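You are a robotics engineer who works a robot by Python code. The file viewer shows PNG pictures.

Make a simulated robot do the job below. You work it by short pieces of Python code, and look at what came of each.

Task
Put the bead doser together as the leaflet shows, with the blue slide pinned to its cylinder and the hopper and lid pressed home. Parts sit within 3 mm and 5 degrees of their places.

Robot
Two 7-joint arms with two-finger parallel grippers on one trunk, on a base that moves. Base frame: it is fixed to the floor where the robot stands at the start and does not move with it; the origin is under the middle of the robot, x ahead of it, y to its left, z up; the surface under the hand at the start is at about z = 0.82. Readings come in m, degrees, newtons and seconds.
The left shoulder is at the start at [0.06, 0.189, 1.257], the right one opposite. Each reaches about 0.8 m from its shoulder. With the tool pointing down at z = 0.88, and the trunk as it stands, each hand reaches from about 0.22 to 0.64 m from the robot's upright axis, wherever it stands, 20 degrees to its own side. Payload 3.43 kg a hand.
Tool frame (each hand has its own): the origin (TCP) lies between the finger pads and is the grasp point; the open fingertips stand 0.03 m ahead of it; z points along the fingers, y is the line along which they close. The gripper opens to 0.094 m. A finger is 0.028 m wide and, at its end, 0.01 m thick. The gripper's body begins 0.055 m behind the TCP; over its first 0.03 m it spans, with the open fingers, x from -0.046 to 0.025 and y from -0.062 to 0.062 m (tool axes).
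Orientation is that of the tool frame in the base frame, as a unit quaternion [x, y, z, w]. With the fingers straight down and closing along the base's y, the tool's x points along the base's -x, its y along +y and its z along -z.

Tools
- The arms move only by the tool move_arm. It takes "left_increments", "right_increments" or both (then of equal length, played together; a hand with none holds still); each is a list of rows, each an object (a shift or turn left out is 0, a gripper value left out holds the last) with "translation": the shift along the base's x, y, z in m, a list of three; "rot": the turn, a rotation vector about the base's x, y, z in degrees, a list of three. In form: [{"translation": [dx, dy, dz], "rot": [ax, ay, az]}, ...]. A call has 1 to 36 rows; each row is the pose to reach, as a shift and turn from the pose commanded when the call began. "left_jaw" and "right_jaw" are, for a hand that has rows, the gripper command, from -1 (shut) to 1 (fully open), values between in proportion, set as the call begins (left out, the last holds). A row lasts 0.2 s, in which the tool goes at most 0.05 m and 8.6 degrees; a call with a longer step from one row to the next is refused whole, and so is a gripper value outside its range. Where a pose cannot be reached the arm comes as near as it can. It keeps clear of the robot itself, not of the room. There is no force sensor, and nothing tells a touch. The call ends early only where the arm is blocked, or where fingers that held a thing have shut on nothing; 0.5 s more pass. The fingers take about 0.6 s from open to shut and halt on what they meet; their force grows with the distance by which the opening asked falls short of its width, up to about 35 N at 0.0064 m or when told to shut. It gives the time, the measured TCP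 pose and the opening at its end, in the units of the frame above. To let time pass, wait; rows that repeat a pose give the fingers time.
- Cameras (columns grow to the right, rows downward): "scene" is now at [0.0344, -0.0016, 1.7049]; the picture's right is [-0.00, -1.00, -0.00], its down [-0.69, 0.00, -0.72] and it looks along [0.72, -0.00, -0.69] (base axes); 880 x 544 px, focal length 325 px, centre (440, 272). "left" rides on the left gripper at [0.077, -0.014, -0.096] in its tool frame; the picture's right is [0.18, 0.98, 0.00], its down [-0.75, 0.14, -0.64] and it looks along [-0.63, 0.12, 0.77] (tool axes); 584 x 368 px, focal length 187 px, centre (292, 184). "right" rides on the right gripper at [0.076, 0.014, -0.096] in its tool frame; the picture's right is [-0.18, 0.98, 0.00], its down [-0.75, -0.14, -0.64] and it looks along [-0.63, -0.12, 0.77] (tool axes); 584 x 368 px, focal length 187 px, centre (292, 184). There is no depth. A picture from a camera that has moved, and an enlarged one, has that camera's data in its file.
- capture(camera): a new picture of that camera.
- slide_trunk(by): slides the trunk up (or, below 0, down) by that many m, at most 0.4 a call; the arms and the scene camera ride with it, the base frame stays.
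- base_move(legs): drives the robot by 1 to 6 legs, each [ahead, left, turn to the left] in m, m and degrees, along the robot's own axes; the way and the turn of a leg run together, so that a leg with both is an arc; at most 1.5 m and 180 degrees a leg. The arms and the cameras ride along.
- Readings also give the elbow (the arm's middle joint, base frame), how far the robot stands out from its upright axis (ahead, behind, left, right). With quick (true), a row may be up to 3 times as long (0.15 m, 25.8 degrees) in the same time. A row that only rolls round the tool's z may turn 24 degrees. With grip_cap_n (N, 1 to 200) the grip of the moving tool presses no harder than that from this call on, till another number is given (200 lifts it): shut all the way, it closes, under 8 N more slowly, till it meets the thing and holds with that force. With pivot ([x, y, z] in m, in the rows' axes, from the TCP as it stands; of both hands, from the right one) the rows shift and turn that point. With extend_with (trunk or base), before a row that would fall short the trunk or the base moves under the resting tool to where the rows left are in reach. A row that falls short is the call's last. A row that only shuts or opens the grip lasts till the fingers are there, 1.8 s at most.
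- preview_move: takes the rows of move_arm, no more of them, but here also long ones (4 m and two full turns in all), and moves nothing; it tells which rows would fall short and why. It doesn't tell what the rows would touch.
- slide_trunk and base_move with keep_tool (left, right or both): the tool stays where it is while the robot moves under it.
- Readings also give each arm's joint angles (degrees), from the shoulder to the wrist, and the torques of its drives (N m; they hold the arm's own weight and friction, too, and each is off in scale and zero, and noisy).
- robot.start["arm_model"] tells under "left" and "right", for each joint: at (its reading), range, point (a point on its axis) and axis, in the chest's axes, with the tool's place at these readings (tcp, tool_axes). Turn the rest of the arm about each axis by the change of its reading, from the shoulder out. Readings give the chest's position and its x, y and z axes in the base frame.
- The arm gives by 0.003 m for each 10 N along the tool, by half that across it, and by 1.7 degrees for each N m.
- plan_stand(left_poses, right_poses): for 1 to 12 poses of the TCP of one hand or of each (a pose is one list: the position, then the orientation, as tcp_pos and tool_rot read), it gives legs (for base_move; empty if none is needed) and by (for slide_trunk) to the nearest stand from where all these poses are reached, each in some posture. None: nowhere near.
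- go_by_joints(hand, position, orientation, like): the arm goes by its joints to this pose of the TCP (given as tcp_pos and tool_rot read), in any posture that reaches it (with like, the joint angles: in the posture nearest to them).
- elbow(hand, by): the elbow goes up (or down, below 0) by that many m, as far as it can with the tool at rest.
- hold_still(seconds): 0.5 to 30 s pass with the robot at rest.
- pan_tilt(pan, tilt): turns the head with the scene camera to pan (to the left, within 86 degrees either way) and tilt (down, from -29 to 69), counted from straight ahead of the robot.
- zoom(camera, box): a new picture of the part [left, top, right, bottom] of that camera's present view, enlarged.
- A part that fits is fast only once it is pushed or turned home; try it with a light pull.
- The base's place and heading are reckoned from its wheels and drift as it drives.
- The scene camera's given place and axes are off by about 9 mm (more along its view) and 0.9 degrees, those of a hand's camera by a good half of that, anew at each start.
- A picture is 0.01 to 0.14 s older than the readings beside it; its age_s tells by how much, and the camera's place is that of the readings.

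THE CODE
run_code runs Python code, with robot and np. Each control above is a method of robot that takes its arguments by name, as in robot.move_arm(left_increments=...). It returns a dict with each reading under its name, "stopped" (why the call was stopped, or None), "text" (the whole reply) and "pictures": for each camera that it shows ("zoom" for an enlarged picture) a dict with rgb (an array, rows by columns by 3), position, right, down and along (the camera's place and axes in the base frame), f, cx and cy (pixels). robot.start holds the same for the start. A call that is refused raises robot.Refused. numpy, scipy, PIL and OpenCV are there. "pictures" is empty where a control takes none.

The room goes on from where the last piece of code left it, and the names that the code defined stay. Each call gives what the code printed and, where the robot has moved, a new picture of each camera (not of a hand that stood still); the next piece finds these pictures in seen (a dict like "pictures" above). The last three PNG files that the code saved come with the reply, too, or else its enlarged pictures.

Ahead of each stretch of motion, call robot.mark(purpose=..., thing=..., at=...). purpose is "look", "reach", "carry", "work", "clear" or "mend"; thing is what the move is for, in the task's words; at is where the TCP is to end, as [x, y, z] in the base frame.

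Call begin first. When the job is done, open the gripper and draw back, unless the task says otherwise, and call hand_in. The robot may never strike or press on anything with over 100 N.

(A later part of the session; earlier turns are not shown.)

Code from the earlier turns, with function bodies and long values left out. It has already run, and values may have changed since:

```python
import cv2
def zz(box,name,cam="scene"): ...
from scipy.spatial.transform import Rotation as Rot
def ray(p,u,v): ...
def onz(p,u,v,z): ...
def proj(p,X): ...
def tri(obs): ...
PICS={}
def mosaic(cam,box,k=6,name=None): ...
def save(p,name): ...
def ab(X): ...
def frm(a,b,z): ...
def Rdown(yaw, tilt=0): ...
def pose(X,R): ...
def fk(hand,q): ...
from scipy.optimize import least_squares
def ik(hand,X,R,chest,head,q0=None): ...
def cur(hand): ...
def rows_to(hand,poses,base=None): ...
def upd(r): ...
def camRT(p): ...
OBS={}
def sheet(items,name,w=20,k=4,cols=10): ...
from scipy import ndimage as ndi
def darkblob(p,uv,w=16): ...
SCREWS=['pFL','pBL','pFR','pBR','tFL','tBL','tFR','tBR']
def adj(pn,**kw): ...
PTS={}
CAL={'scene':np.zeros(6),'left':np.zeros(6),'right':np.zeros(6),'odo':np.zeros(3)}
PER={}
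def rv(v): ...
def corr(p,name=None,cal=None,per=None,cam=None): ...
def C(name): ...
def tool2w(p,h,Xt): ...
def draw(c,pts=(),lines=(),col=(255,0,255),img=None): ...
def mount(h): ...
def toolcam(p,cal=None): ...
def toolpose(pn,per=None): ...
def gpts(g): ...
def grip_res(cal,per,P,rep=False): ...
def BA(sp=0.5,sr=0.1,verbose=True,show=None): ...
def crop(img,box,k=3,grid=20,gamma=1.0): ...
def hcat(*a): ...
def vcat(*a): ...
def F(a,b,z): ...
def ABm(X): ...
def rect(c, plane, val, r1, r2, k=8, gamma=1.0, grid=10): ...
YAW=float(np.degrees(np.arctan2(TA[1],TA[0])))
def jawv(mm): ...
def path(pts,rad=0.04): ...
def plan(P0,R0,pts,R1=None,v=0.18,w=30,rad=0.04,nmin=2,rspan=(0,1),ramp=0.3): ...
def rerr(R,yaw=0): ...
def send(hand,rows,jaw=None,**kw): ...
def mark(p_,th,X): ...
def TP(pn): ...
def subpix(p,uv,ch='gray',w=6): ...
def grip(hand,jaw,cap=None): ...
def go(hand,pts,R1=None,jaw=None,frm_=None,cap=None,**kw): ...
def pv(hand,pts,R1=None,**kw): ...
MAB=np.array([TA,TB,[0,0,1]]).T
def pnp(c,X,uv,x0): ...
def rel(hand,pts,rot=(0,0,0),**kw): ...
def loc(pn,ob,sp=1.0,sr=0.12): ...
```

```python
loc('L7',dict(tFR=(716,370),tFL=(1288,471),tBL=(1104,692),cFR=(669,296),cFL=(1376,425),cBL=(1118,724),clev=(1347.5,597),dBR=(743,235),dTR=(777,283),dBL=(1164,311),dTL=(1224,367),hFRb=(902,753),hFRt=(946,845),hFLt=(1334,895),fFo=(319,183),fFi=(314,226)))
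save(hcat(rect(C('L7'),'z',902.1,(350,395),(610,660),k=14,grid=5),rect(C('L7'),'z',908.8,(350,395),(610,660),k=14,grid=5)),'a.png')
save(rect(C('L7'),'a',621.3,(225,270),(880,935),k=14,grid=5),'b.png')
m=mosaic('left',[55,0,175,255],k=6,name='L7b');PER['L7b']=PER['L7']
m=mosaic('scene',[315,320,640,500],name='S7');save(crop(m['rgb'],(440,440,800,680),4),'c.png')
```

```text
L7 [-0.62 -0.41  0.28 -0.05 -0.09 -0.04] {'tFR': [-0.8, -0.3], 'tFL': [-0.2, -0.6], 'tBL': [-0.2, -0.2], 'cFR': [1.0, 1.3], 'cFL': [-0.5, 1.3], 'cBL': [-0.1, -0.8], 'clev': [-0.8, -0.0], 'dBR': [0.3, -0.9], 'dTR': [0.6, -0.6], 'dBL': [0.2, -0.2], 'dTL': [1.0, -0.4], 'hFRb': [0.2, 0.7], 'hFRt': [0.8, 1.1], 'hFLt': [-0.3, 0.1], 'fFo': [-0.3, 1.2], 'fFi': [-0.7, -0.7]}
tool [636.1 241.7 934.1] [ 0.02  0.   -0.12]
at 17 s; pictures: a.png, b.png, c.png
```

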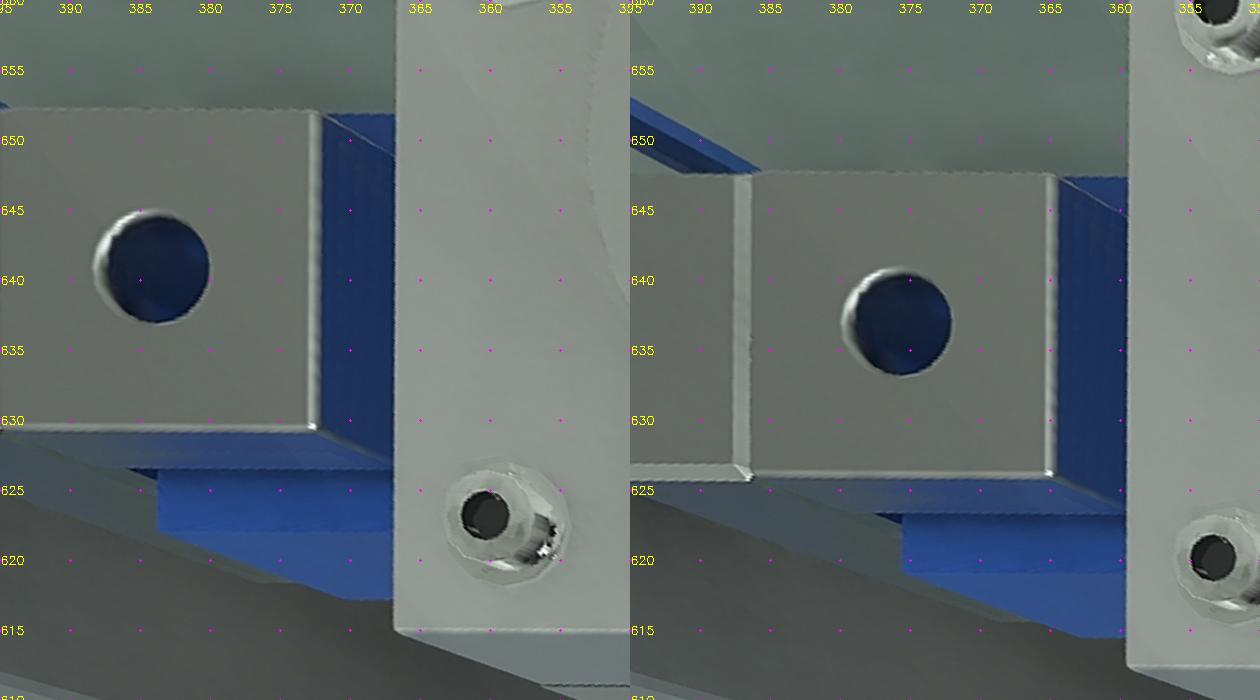

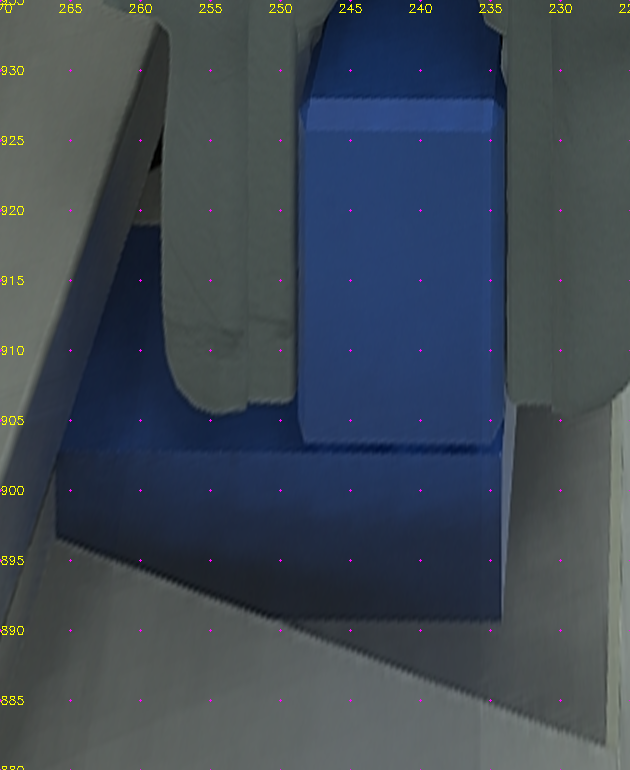

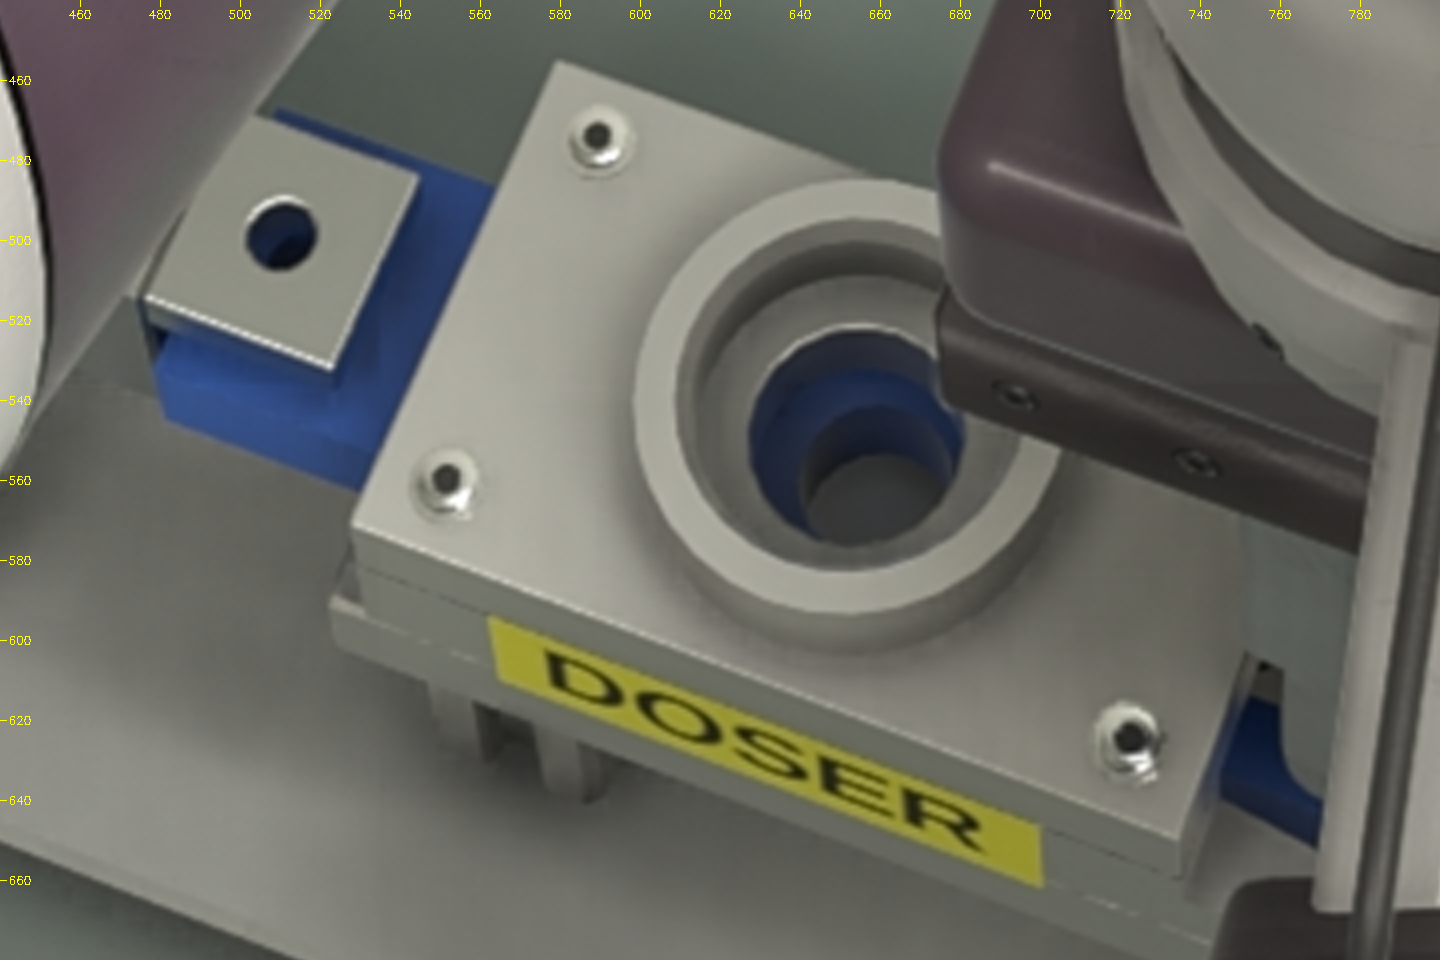

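```python
r_=rel('left',[(0,1.5,0)],v=0.02,nmin=1)
m=mosaic('left',[230,80,520,260],k=6,name='L8')
def track(pa,pb,names=None,w=14,s=30):
    A,B=PICS[pa],PICS[pb];out={}
    ca,cb=corr(A),corr(B)
    for n,uv in OBS[pa].items():
        if names and n not in names: continue
        g=np.array(uv)+proj(cb,PTS[n])-proj(ca,PTS[n]);u,v=int(uv[0]),int(uv[1]);gu,gv=int(g[0]),int(g[1])
        if min(u-w,v-w,gu-w-s,gv-w-s)<0: continue
        T=A['rgb'][v-w:v+w+1,u-w:u+w+1];I=B['rgb'][gv-w-s:gv+w+s+1,gu-w-s:gu+w+s+1]
        if I.shape[:2]!=(2*(w+s)+1,)*2: continue
        Rr=cv2.matchTemplate(I,T,cv2.TM_CCOEFF_NORMED);_,mx,_,(x,y)=cv2.minMaxLoc(Rr)
        if mx<0.8 or x in(0,2*s) or y in(0,2*s): continue
        dx=.5*(Rr[y,x-1]-Rr[y,x+1])/(Rr[y,x-1]-2*mx+Rr[y,x+1]);dy=.5*(Rr[y-1,x]-Rr[y+1,x])/(Rr[y-1,x]-2*mx+Rr[y+1,x])
        out[n]=(float(gu+x-s+dx+uv[0]-u),float(gv+y-s+dy+uv[1]-v))
    return out
loc('L8',track('L7','L8'))
save(hcat(rect(C('L8'),'z',902.1,(350,395),(610,660),k=14,grid=5),rect(C('L8'),'a',621.8,(225,270),(885,935),k=14,grid=5)),'a.png')
```

```text
t 17.4 n 1 stopped None tcp [634.9 242.7 933.4] rot [-0.11 -0.04 -0.18] gap 0.014 
  q [-35.6, 42.3, 25.9, 100.0, 0.7, 11.8, 14.1] tq [0.79, -12.6, -5.52, -1.04, -0.05, -0.04, 0.02] trunk [-0.829, 0.161]
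["left joints allow a turn about the tool's z of: [180.0, -160.0]"]
L8 [ 1.53  0.74 -0.84  0.04 -0.1  -0.02] {'tFR': [-0.4, -0.1], 'tFL': [-0.0, -0.5], 'tBL': [-0.1, -0.3], 'cFR': [1.1, 1.3], 'cFL': [-0.2, 1.3], 'cBL': [0.3, -0.9], 'clev': [-2.0, 0.8], 'dBR': [0.5, -1.0], 'dTR': [0.1, -0.7], 'dBL': [0.0, -0.3], 'dTL': [0.4, -0.5], 'hFRb': [0.7, 0.2], 'hFRt': [0.9, 0.8], 'hFLt': [-0.2, 0.1], 'fFo': [0.1, 1.1], 'fFi': [-0.9, -0.8]}
tool [635.9 242.7 934.1] [-0.01 -0.07 -0.13]
at 17 s; pictures: scene, a.png
```

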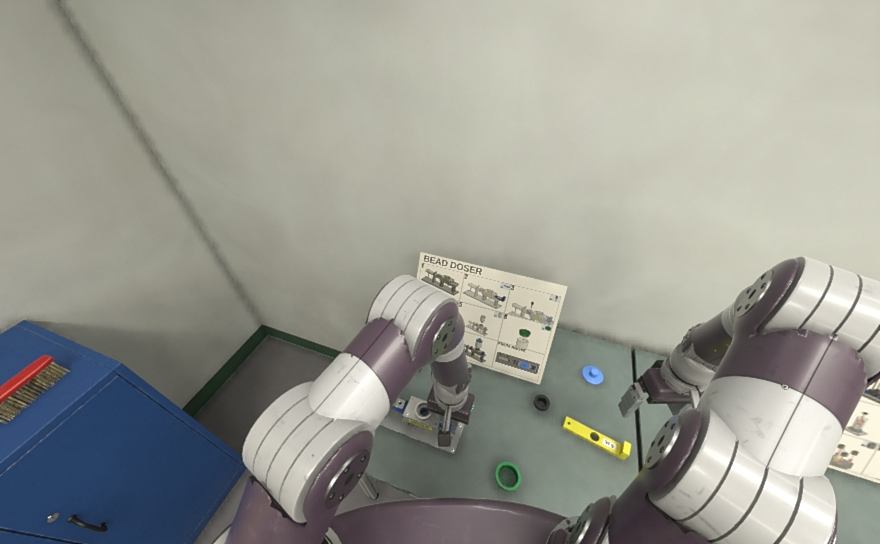

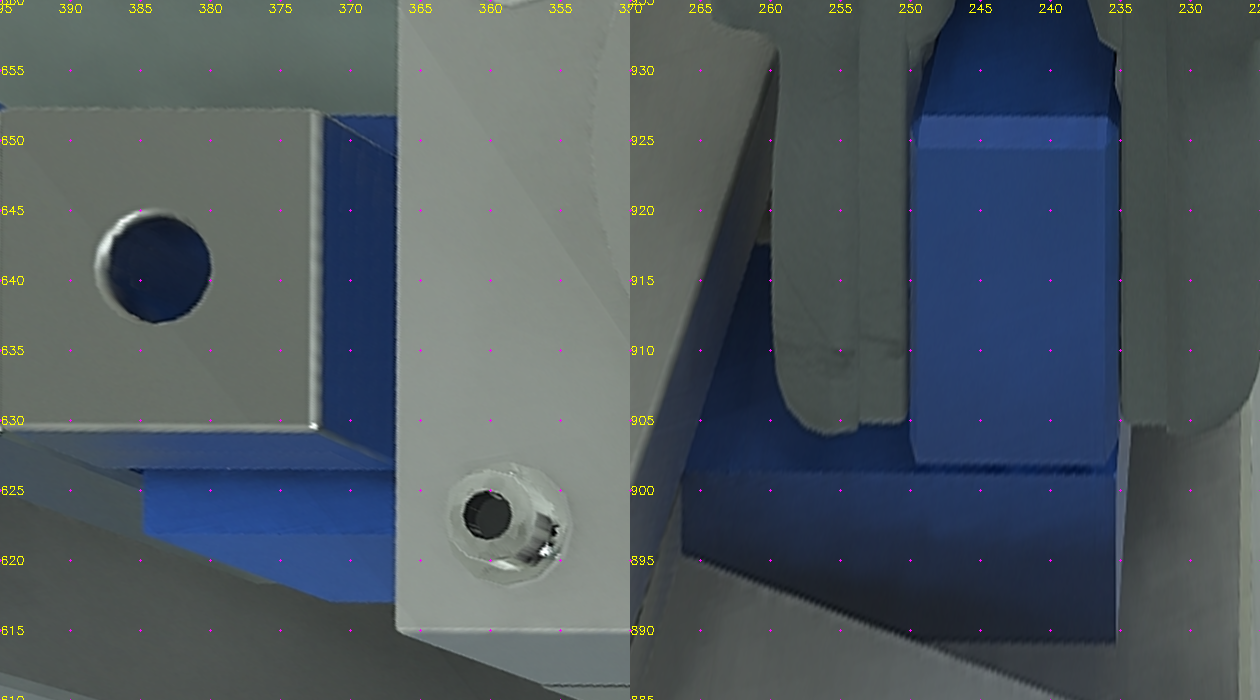

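```python
def circ(a,b,z,r,n=72,t0=0,t1=360):
    t=np.radians(np.linspace(t0,t1,n));return np.c_[a+r*np.cos(t),b+r*np.sin(t),np.full(n,z)]@MAB.T*1e-3
def edges(c,X,X2,s,thr=2.0):
    uv=proj(c,X);tg=np.gradient(uv,axis=0);nr=np.c_[tg[:,1],-tg[:,0]];nr/=np.linalg.norm(nr,axis=1)[:,None];tg=np.c_[-nr[:,1],nr[:,0]]
    d=np.arange(-s-2,s+2.01,0.25);prof=0
    for o_ in(-2,-1,0,1,2):
        G=(uv[:,None]+d[None,:,None]*nr[:,None]+o_*tg[:,None]-0.5).astype(np.float32)
        prof=prof+cv2.remap(c['rgb'],G[...,0],G[...,1],cv2.INTER_LINEAR).astype(float)/5
    g=np.linalg.norm(ndi.gaussian_filter1d(prof,3,axis=1,order=1),axis=2)*4;g=g[:,8:-8];d=d[8:-8]
    i=np.argmax(g*np.exp(-0.5*(d/s)**2),1);H,W=c['rgb'].shape[:2]
    ok=(g[np.arange(len(i)),i]>thr)&(i>0)&(i<len(d)-1)&(uv[:,0]>s+3)&(uv[:,0]<W-s-3)&(uv[:,1]>s+3)&(uv[:,1]<H-s-3)
    return uv+d[i][:,None]*nr,nr,ok
def fitc(views,x0,fix=(),ss=(8,4,2.5),name='',quiet=False):
    x=np.array(x0,float);fr=[i for i in range(4) if i not in fix]
    V=[(v if isinstance(v,tuple) else (v,0,360)) for v in views];V=[(C(v) if isinstance(v,str) else v,t0,t1) for v,t0,t1 in V]
    for s in ss:
        E=[edges(c,circ(*x,90,t0,t1),None,s) for c,t0,t1 in V]
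        def f(y):
            xx=x.copy();xx[fr]=y
            return np.concatenate([(((proj(c,circ(*xx,90,t0,t1))-e)*nr).sum(1))[ok] for (c,t0,t1),(e,nr,ok) in zip(V,E)])
        s_=least_squares(f,x[fr],loss='cauchy',f_scale=s/4);x[fr]=s_.x
    if not quiet: print(name,np.round(x,2),'n',[int(e[2].sum()) for e in E],'mad %.2f'%np.median(np.abs(s_.fun)))
    return x
def showc(views,circs,name,size=480,pad=30,gamma=1.0,cols=4):
    out=[]
    for v in views:
        c=C(v) if isinstance(v,str) else v;uv=np.vstack([proj(c,circ(*x)) for x in circs]);lo,hi=uv.min(0)-pad,uv.max(0)+pad;k=size/(hi-lo).max();lo=np.floor(lo)
        c2=dict(c);c2['rgb']=crop(c['rgb'],(*lo,*hi),k,grid=10**6,gamma=gamma);c2['f']=c['f']*k;c2['cx']=(c['cx']-lo[0])*k;c2['cy']=(c['cy']-lo[1])*k
        img=c2['rgb'].copy()
        for i,x in enumerate(circs):
            for u in proj(c2,circ(*x,49))-0.5: cv2.circle(img,(int(u[0]*16),int(u[1]*16)),16,[(255,0,255),(255,255,0),(255,40,0),(0,255,255),(255,255,255),(0,255,0)][i%6],-1,cv2.LINE_AA,4)
        out.append(img)
    o_=vcat(*[hcat(*out[i:i+cols]) for i in range(0,len(out),cols)])
    if name: save(o_,name)
    return o_
X,e=tri([(C('S0'),491,146),(C('S1'),438,110),(C('L1'),350,858)]);print(ABm(X),e)
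hop_top=fitc(['S0','S1','L1','L5'],[*ABm(X),28],name='hop top')
seat_o=fitc(['S0','S1','L0','L6','L7'],[636.4,310.5,921,22],name='seat outer',ss=(14,8,4,2.5))
seat_i=fitc(['S0','S1','L0','L6','L7'],[*seat_o[:3],18],name='seat inner')
pin_t=fitc(['S0','S1','L0','L1','L5','L6'],[786.6,423.6,867.2,7],name='pin')
showc(['S0','S1','L1','L5'],[hop_top,[*hop_top[:2],875,hop_top[3]],[*hop_top[:2],852,15]],'a.png')
showc(['S1','L0','L7'],[seat_o,seat_i],'b.png',size=560)
showc(['S1','L0','L1','L6'],[pin_t,[*pin_t[:2],851.8,7]],'c.png',size=400,pad=10)
```

```text
[786.1 482.4 936.3] [array([-1.5,  1.1]), array([-1.2,  1.8]), array([-6.2,  6. ])]
hop top [786.83 481.6  936.94  28.89] n [87, 89, 75, 89] mad 0.14
seat outer [636.48 310.51 922.77  21.96] n [90, 90, 90, 77, 86] mad 0.24
seat inner [636.47 310.5  922.78  17.89] n [87, 90, 90, 89, 89] mad 0.24
pin [786.6  423.51 867.1    7.04] n [90, 90, 90, 90, 90, 90] mad 0.23
at 17 s; pictures: a.png, b.png, c.png
```

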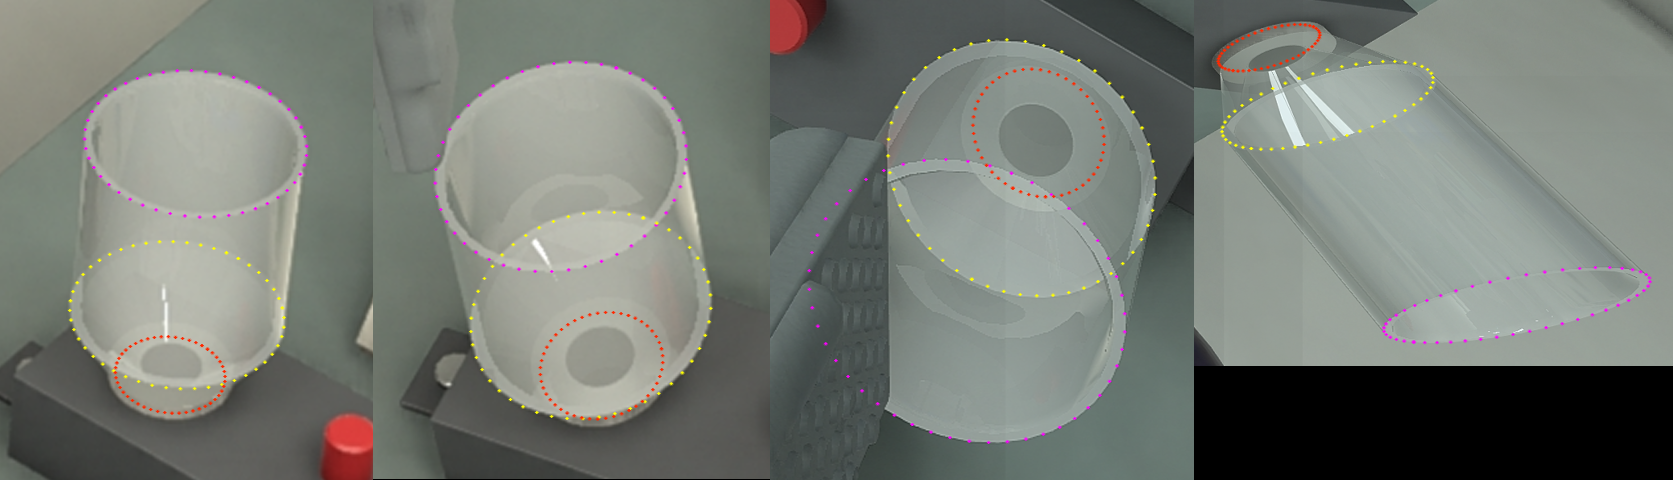

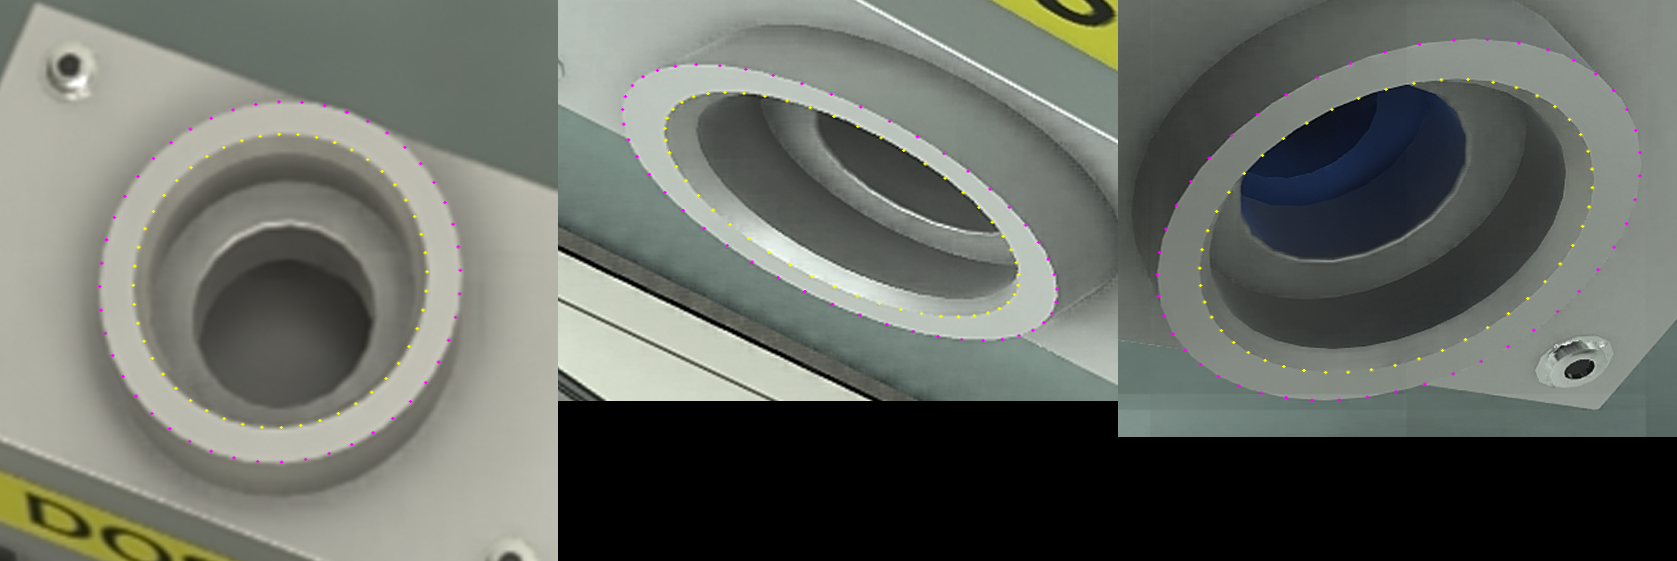

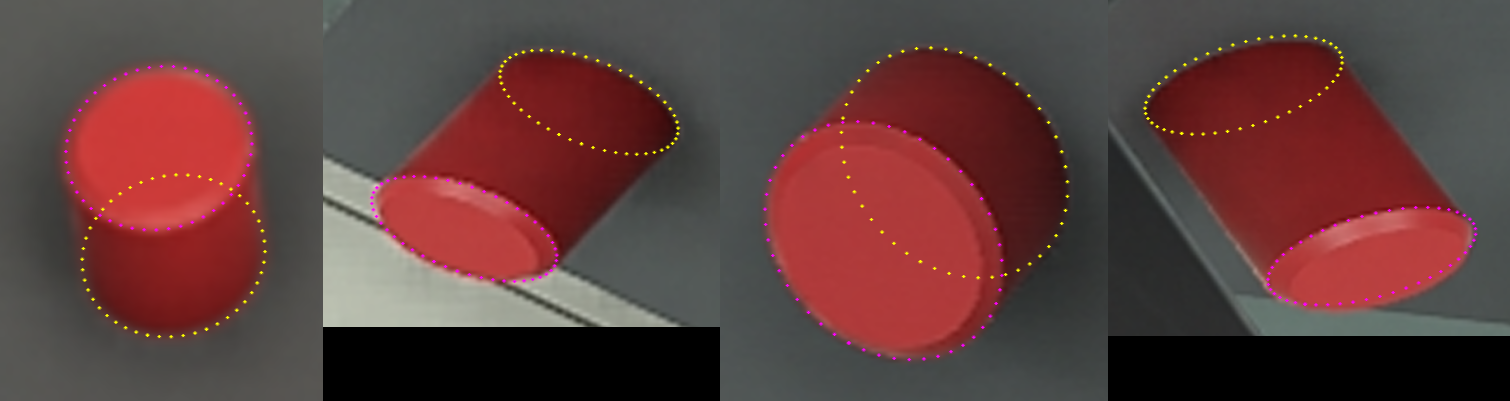

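```python
r_=rel('left',[(0,0.6,0)],v=0.02,nmin=1)
mark('clear','blue slide',F(636,243,985))
r_=grip('left',jawv(21))
mark('reach','red pin',F(786.6,423.5,884.5))
r_=go('left',[F(636,243.2,1005),F(786.6,423.5,1000),F(786.6,423.5,912)],Rdown(YAW-90),frm_=(F(635.9,243.2,934.1),TP('L8')[1]),rad=[0.04,0.04],v=0.18,w=36,rspan=(0.09,0.82),ramp=0.2)
m=mosaic('left',[150,20,480,240],k=5,name='L9');save(draw(C('L9'),list(PTS.values())),'a.png')
```

```text
t 17.8 n 1 stopped None tcp [635.9 244.9 934.7] rot [-0.04  0.11 -0.18] gap 0.014 
  q [-35.4, 42.3, 25.9, 99.9, 0.8, 11.9, 13.8] tq [0.28, -11.62, -5.63, -1.93, -0.17, -0.08, 0.11] trunk [-0.829, 0.161]
["left joints allow a turn about the tool's z of: [180.0, -160.0]"]
t 18.8 n 1 stopped None tcp [637.3 244.1 932.5] rot [ 0.    0.   -0.18] gap 0.021 
  q [-35.4, 42.4, 25.9, 99.8, 0.5, 12.0, 13.9] tq [-0.05, -13.95, -6.8, -1.51, -0.11, -0.04, 0.07] trunk [-0.829, 0.161]
["left joints allow a turn about the tool's z of: [180.0, -160.0]"]
t 23.3 n 22 stopped None tcp [786.1 426.  910.7] rot [  0.06   0.57 -89.78] gap 0.021 
  q [-10.6, 67.8, 11.1, 63.1, -0.7, 38.1, -99.4] tq [-0.1, -17.72, -8.37, -3.6, -0.04, -0.17, 0.05] trunk [-0.829, 0.161]
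["left joints allow a turn about the tool's z of: [70.0, -270.0]"]
at 23 s; pictures: scene, left, a.png
```

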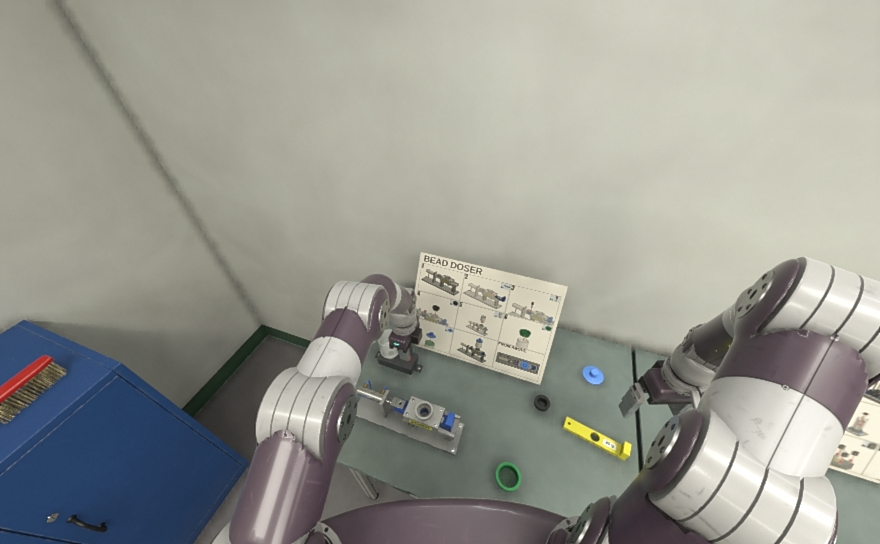

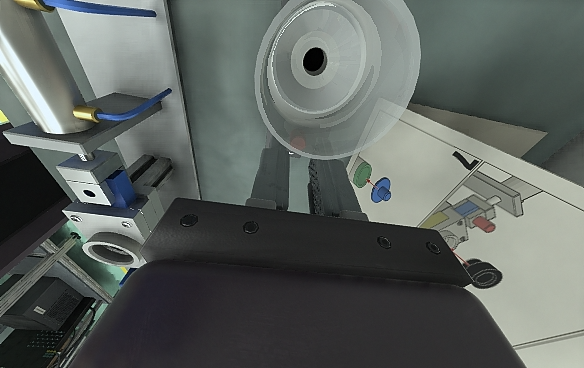

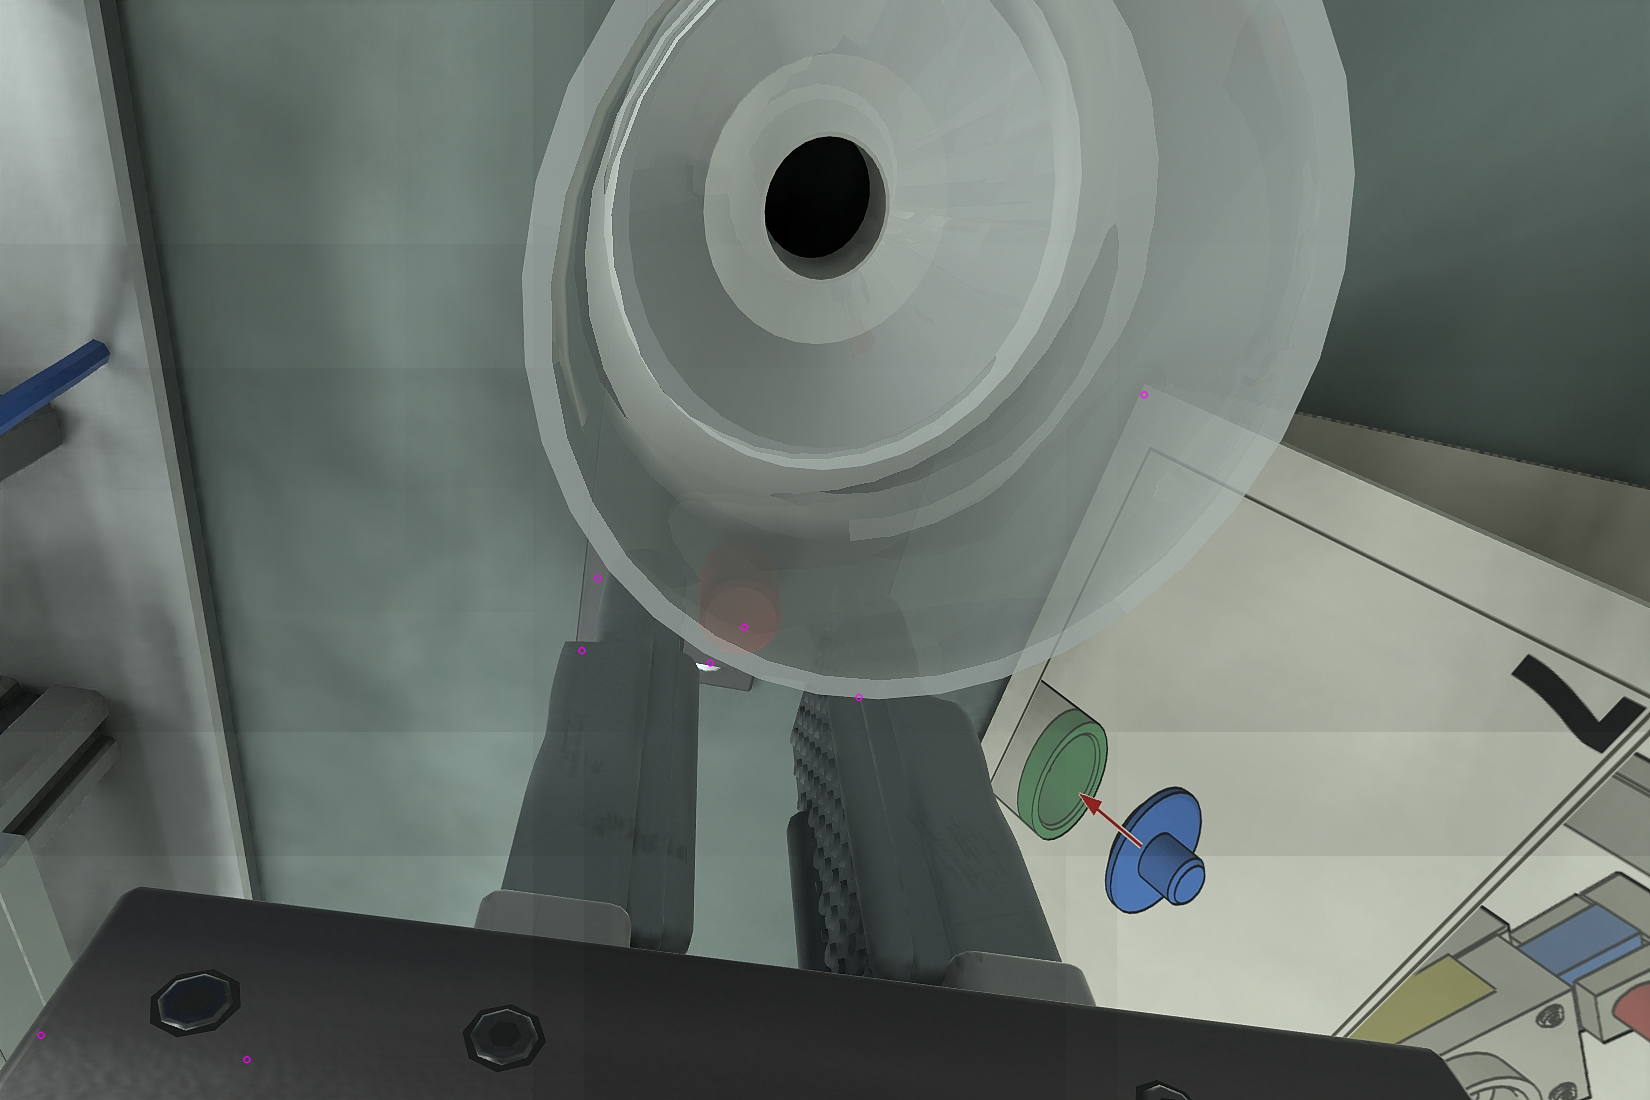

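```python
PICS['L9a']=PICS['L9']
m=mosaic('left',[0,0,440,280],k=6,name='L9');save(draw(C('L9'),list(PTS.values()))[700:1680,0:1200],'a.png')
m=mosaic('scene',[315,320,640,500],name='S9');loc('S9',track('S1','S9',SCREWS+['clev','ys','lid','lBR','cBL','cBR','hFRb']))
save(hcat(rect(C('S9'),'z',902.1,(350,395),(610,660),k=14,grid=5),rect(C('S9'),'z',926,(225,270),(610,660),k=14,grid=5)),'b.png')
```

```text
S9 [ 0.31 -0.15 -0.09 -0.02 -0.02 -0.02] {'pFR': [0.1, 0.0], 'pBR': [-0.2, -0.0], 'tFL': [-0.1, -0.1], 'tBL': [0.3, -0.6], 'tFR': [-0.1, -0.2], 'tBR': [-0.3, -0.2], 'clev': [0.2, 0.1], 'hFRb': [-0.2, 0.7], 'ys': [-0.3, -0.2], 'lid': [1.0, 0.3], 'lBR': [-0.9, -0.3], 'cBL': [0.2, 0.2], 'cBR': [0.3, 0.2]}
at 23 s; pictures: a.png, b.png
```

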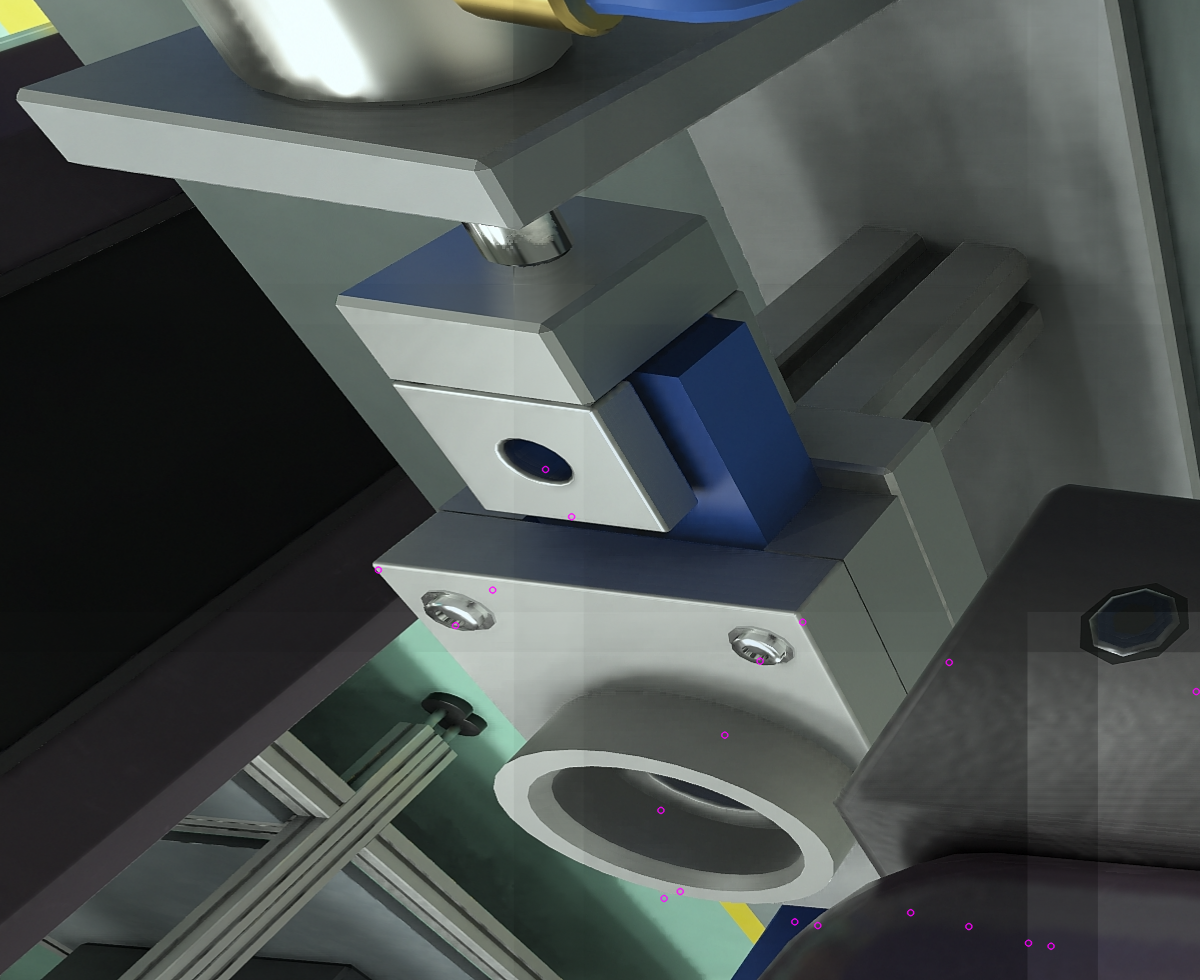

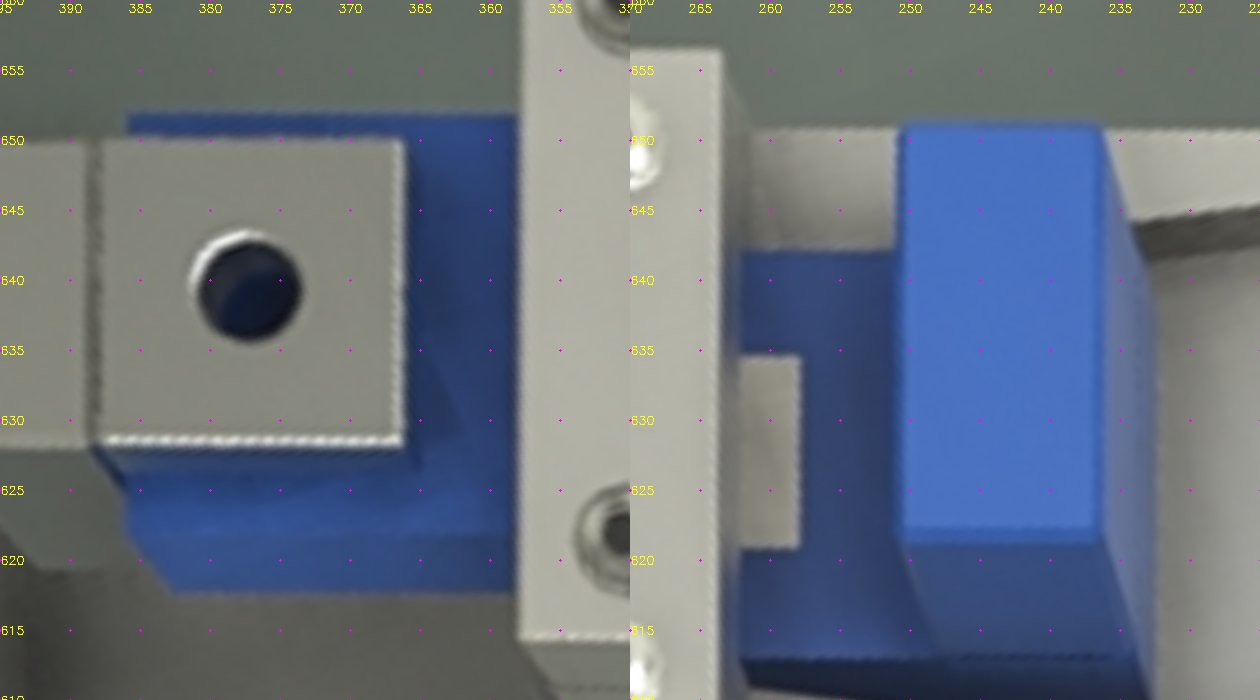

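```python
OBS['L9']=dict(clev=(535,1162),cFL=(372.5,1264),cBL=(798,1313),tFL=(448,1316),tBL=(754,1352),lBL=(2271.6,580.8),pin=(1789.5,865))
Ps=BA(sp=0.8,sr=0.1,show=['L9','L7'])
sheet([('L9',n,uv) for n,uv in OBS['L9'].items()],'a.png',cols=7,w=50,k=2)
t_,R_=TP('L9');print('tool',ABm(t_),rerr(R_,-90),'read',rerr(cur('left')[1],-90))
for n in('pin','clev','hFRt','tFL'): print(n,ABm(PTS[n]))
for pn in PER: print(pn,np.round(PER[pn],2))
hop_top=fitc(['S0','S1','L1','L5','L9'],hop_top,name='hop top');fitc(['L9'],hop_top,fix=(3,),name='hop top L9')
```

```text
L7 rms 0.40 [-0.77 -0.32  0.31 -0.04 -0.03 -0.02] {}
L9 rms 0.85 [ 0.08 -0.79  0.42 -0.03  0.03  0.04] {}
scene [-3.85 -5.66 -2.82  0.23  0.03  0.53] +- [1.15 1.34 1.42 0.09 0.09 0.08]
left [-4.34  4.75  1.27 -0.14 -0.38  0.02] +- [0.13 0.45 0.89 0.08 0.05 0.04]
right [ 1.69  5.44  0.08 -0.3  -0.8   0.19] +- [0.14 0.46 0.89 0.1  0.07 0.05]
odo [-1.   -6.34  0.64] +- [0.86 1.06 0.08]
g [ 24.04 -63.49  39.23  21.53  13.74  47.74  30.25] +- [0.38 0.86 0.16 0.09 0.12 0.27 0.58]
tool [786.  425.7 911.9] [0.32 0.29 0.37] read [0.4  0.32 0.22]
pin [786.4 423.6 866.9]
clev [636.5 375.4 908.8]
hFRt [758.9 404.9 851.2]
tFL [617.4 347.6 914. ]
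S0 [ 0.11 -0.05  0.01  0.03  0.01 -0.01]
S1 [-0.17  0.21  0.11 -0.   -0.    0.01]
L0 [-0.42  0.11  0.03 -0.07  0.09 -0.03]
L1 [-0.61  0.41 -0.19 -0.01  0.04  0.05]
R1 [-0.27  0.32  0.12  0.03  0.02  0.01]
R0 [ 0.3  -0.12  0.71  0.04 -0.1  -0.01]
L2 [ 0.09  0.19 -0.24  0.06 -0.02 -0.05]
L5 [ 0.79  0.34 -0.03  0.02  0.04  0.04]
L4 [-0.74 -0.75 -0.69  0.01  0.05 -0.01]
L6 [ 0.06 -0.39  0.2  -0.01 -0.06 -0.05]
L7 [-0.77 -0.32  0.31 -0.04 -0.03 -0.02]
L7b [-0.62 -0.41  0.28 -0.05 -0.09 -0.04]
L8 [ 1.36  0.9  -0.76  0.03 -0.04  0.01]
S9 [ 0.19 -0.06  0.   -0.01 -0.01 -0.01]
L9 [ 0.08 -0.79  0.42 -0.03  0.03  0.04]
hop top [786.67 481.77 936.59  28.91] n [87, 90, 74, 89, 23] mad 0.14
hop top L9 [786.42 481.82 936.2   28.91] n [73] mad 0.42
at 23 s; pictures: a.png
```

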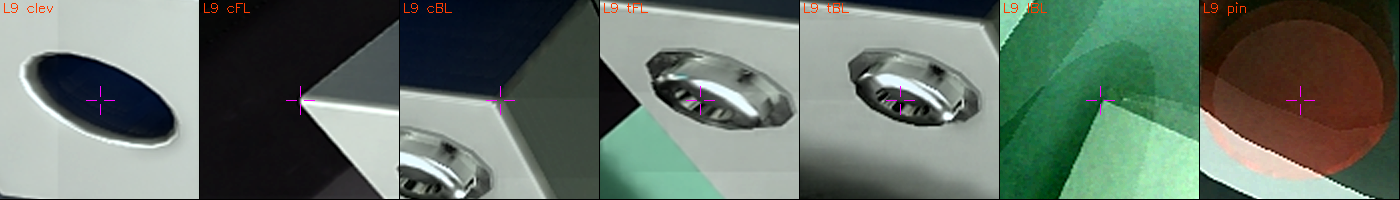

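```python
r_=go('left',[F(786.4,423.2,900),F(786.4,423.2,884)],Rdown(YAW-90),frm_=TP('L9'),v=0.05,rad=0.008)
r_=grip('left',-1)
m=mosaic('left',[0,0,440,310],k=6,name='L10');img=draw(C('L10'),list(PTS.values()));save(img[900:1860,0:1200],'a.png');save(img[500:1300,1400:2500],'b.png')
```

```text
t 24.6 n 5 stopped None tcp [787.5 422.1 883.3] rot [  0.12   0.04 -90.29] gap 0.021 
  q [-10.8, 72.1, 11.2, 60.0, -0.1, 36.4, -100.1] tq [0.05, -18.07, -8.07, -3.67, -0.11, -0.2, 0.06] trunk [-0.829, 0.161]
["left joints allow a turn about the tool's z of: [70.0, -270.0]"]
t 25.2 n 1 stopped None tcp [787.4 422.2 883.5] rot [  0.19   0.21 -90.29] gap 0.0125 
  q [-10.8, 72.2, 11.1, 59.9, -0.2, 36.5, -100.0] tq [-0.32, -17.2, -8.58, -3.43, -0.08, -0.17, 0.02] trunk [-0.829, 0.161]
["left joints allow a turn about the tool's z of: [70.0, -270.0]"]
at 25 s; pictures: scene, left, a.png, b.png
```

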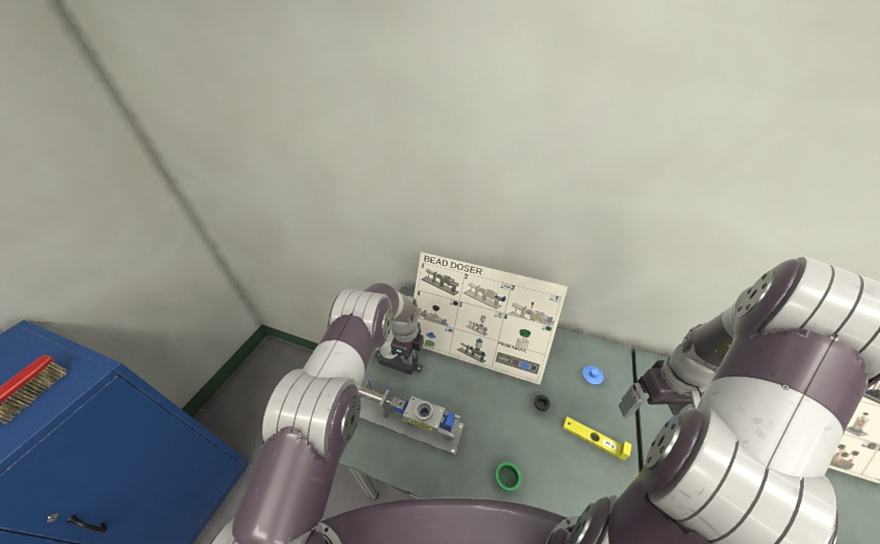

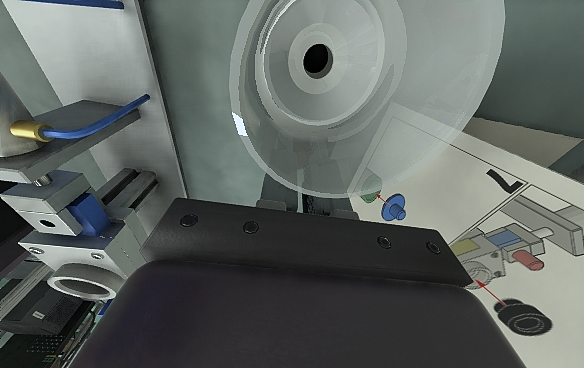

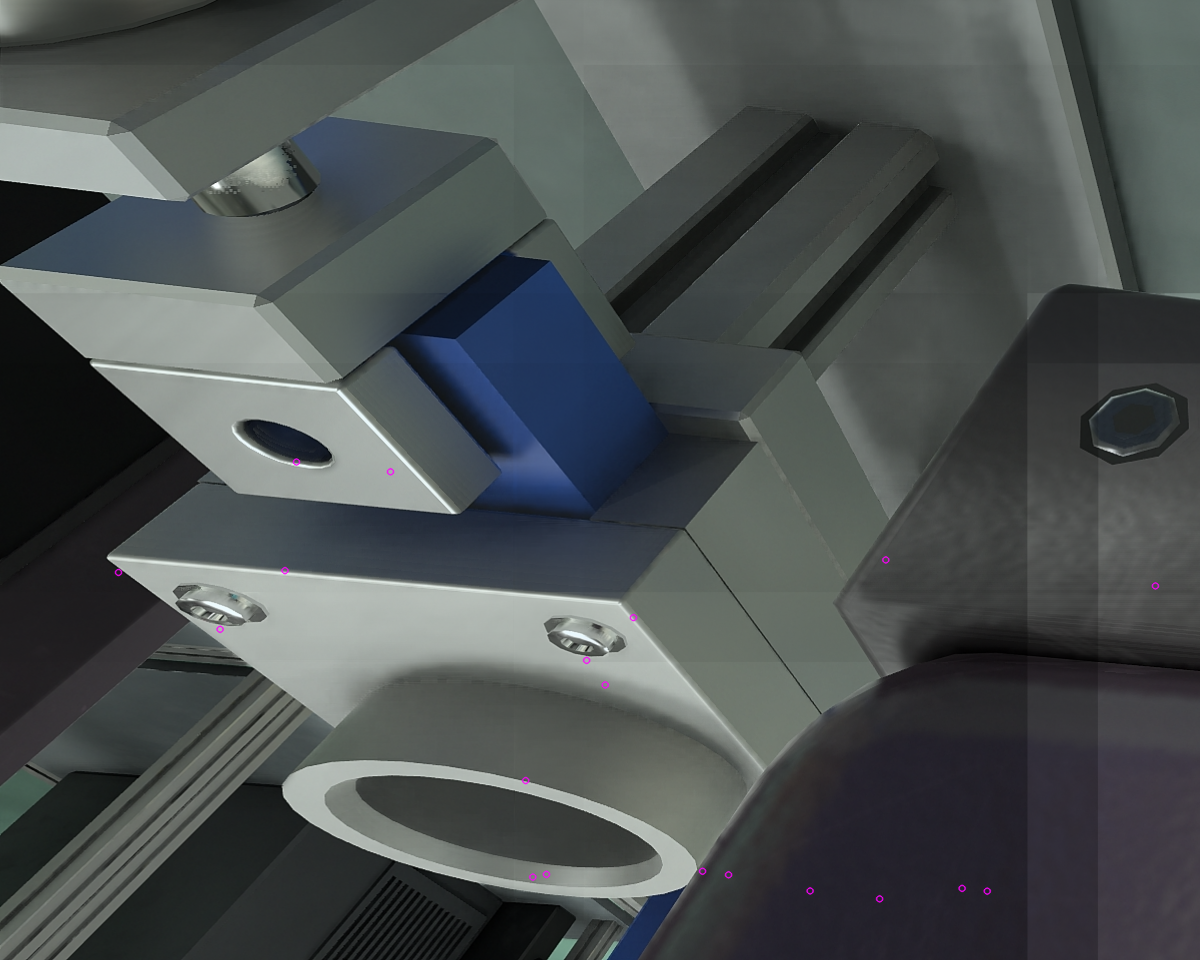

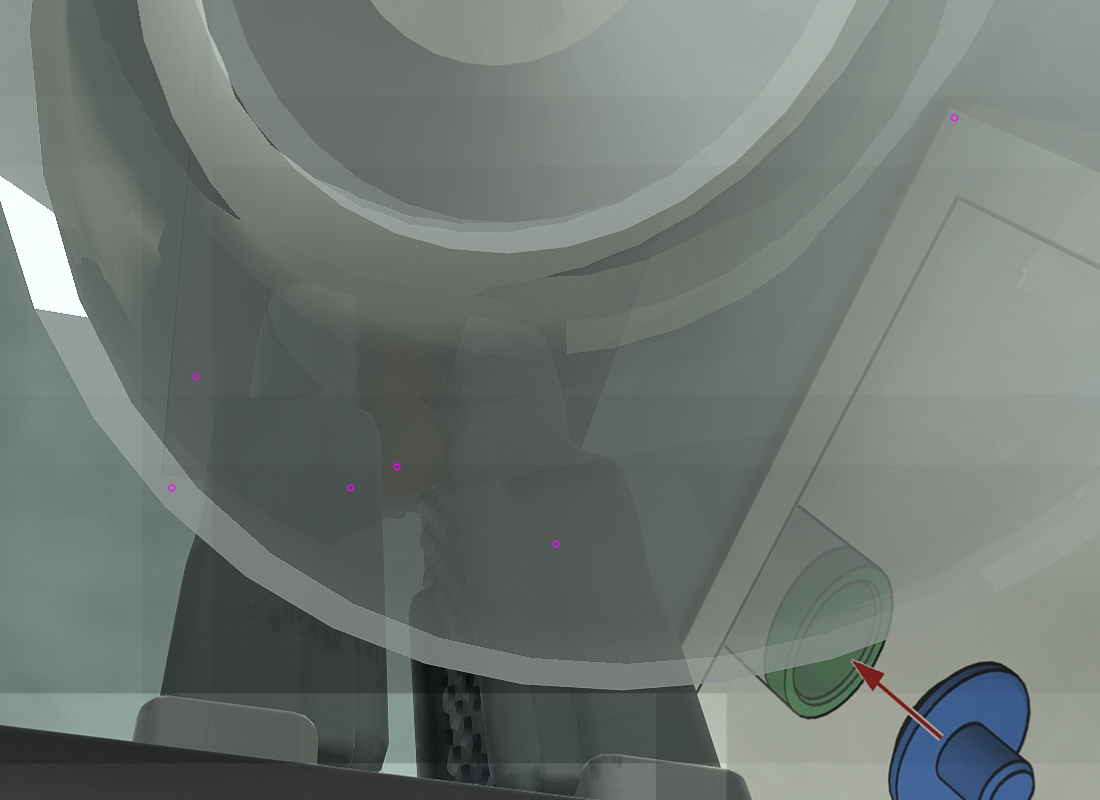

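```python
def loc(pn,ob,sp=1.0,sr=0.12,blob=True):
    p=PICS[pn];ob={n:(darkblob(p,uv,w=26 if pn[0]!='S' else 16) if (n in SCREWS and blob) else uv) for n,uv in ob.items()};OBS[pn]=ob
    X=np.array([PTS[n] for n in ob]);uv=np.array(list(ob.values()))
    f=lambda x:np.r_[(proj(corr(p,pn,CAL,{pn:x}),X)-uv).ravel(),x/([sp]*3+[sr]*3)]
    s_=least_squares(f,np.zeros(6),loss='soft_l1',f_scale=2);PER[pn]=s_.x
    print(pn,np.round(s_.x,2),dict(zip(ob,np.round(s_.fun[:-6].reshape(-1,2),1).tolist())))
    if pn[0]!='S': t_,R_=TP(pn);print('tool',ABm(t_),tilt(R_))
def tilt(R):
    M=R.as_matrix();yaw=np.degrees(np.arctan2(-M[1,0],-M[0,0]))-YAW;yaw=(yaw+180)%360-180
    return np.r_[rerr(R,yaw)[:2],round(yaw,2)]
loc('L10',dict(clev=(283,1343),cFL=(107,1457),cBL=(622,1503),tFL=(207,1512),tBL=(576,1543),lBL=(2350,607)),blob=False)
P0,R0_=TP('L10');print('pin in tool',R0_.inv().apply(PTS['pin']-P0)*1e3)
mark('carry','red pin',F(636.5,375.5,942))
r_=go('left',[P0+[0,0,0.115],F(636.5,375.5,1002),F(636.5,375.5,980)],Rdown(YAW-90),frm_=(P0,R0_),v=0.14,rad=[0.06,0.02])
m=mosaic('left',[190,20,400,225],k=6,name='L11');save(draw(C('L11'),list(PTS.values())),'a.png')
```

```text
L10 [ 0.11 -1.55  0.74  0.    0.09  0.12] {'clev': [0.6, 0.9], 'cFL': [-1.3, -2.1], 'cBL': [0.3, -1.0], 'tFL': [0.9, 0.5], 'tBL': [-0.5, 2.0], 'lBL': [-0.2, -0.3]}
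tool [787.1 422.5 883. ] [  0.04  -0.01 -90.22]
pin in tool [ 1.12   -0.6235 16.0973]
t 28.3 n 14 stopped None tcp [635.5 377.3 980.5] rot [  0.19   0.21 -90.29] gap 0.0125 
  q [-14.0, 31.9, 27.8, 104.4, -0.5, 15.6, -96.5] tq [-0.13, -12.58, -6.29, -2.29, -0.15, -0.25, 0.08] trunk [-0.829, 0.161]
["left joints allow a turn about the tool's z of: [70.0, -270.0]"]
at 28 s; pictures: scene, left, a.png
```

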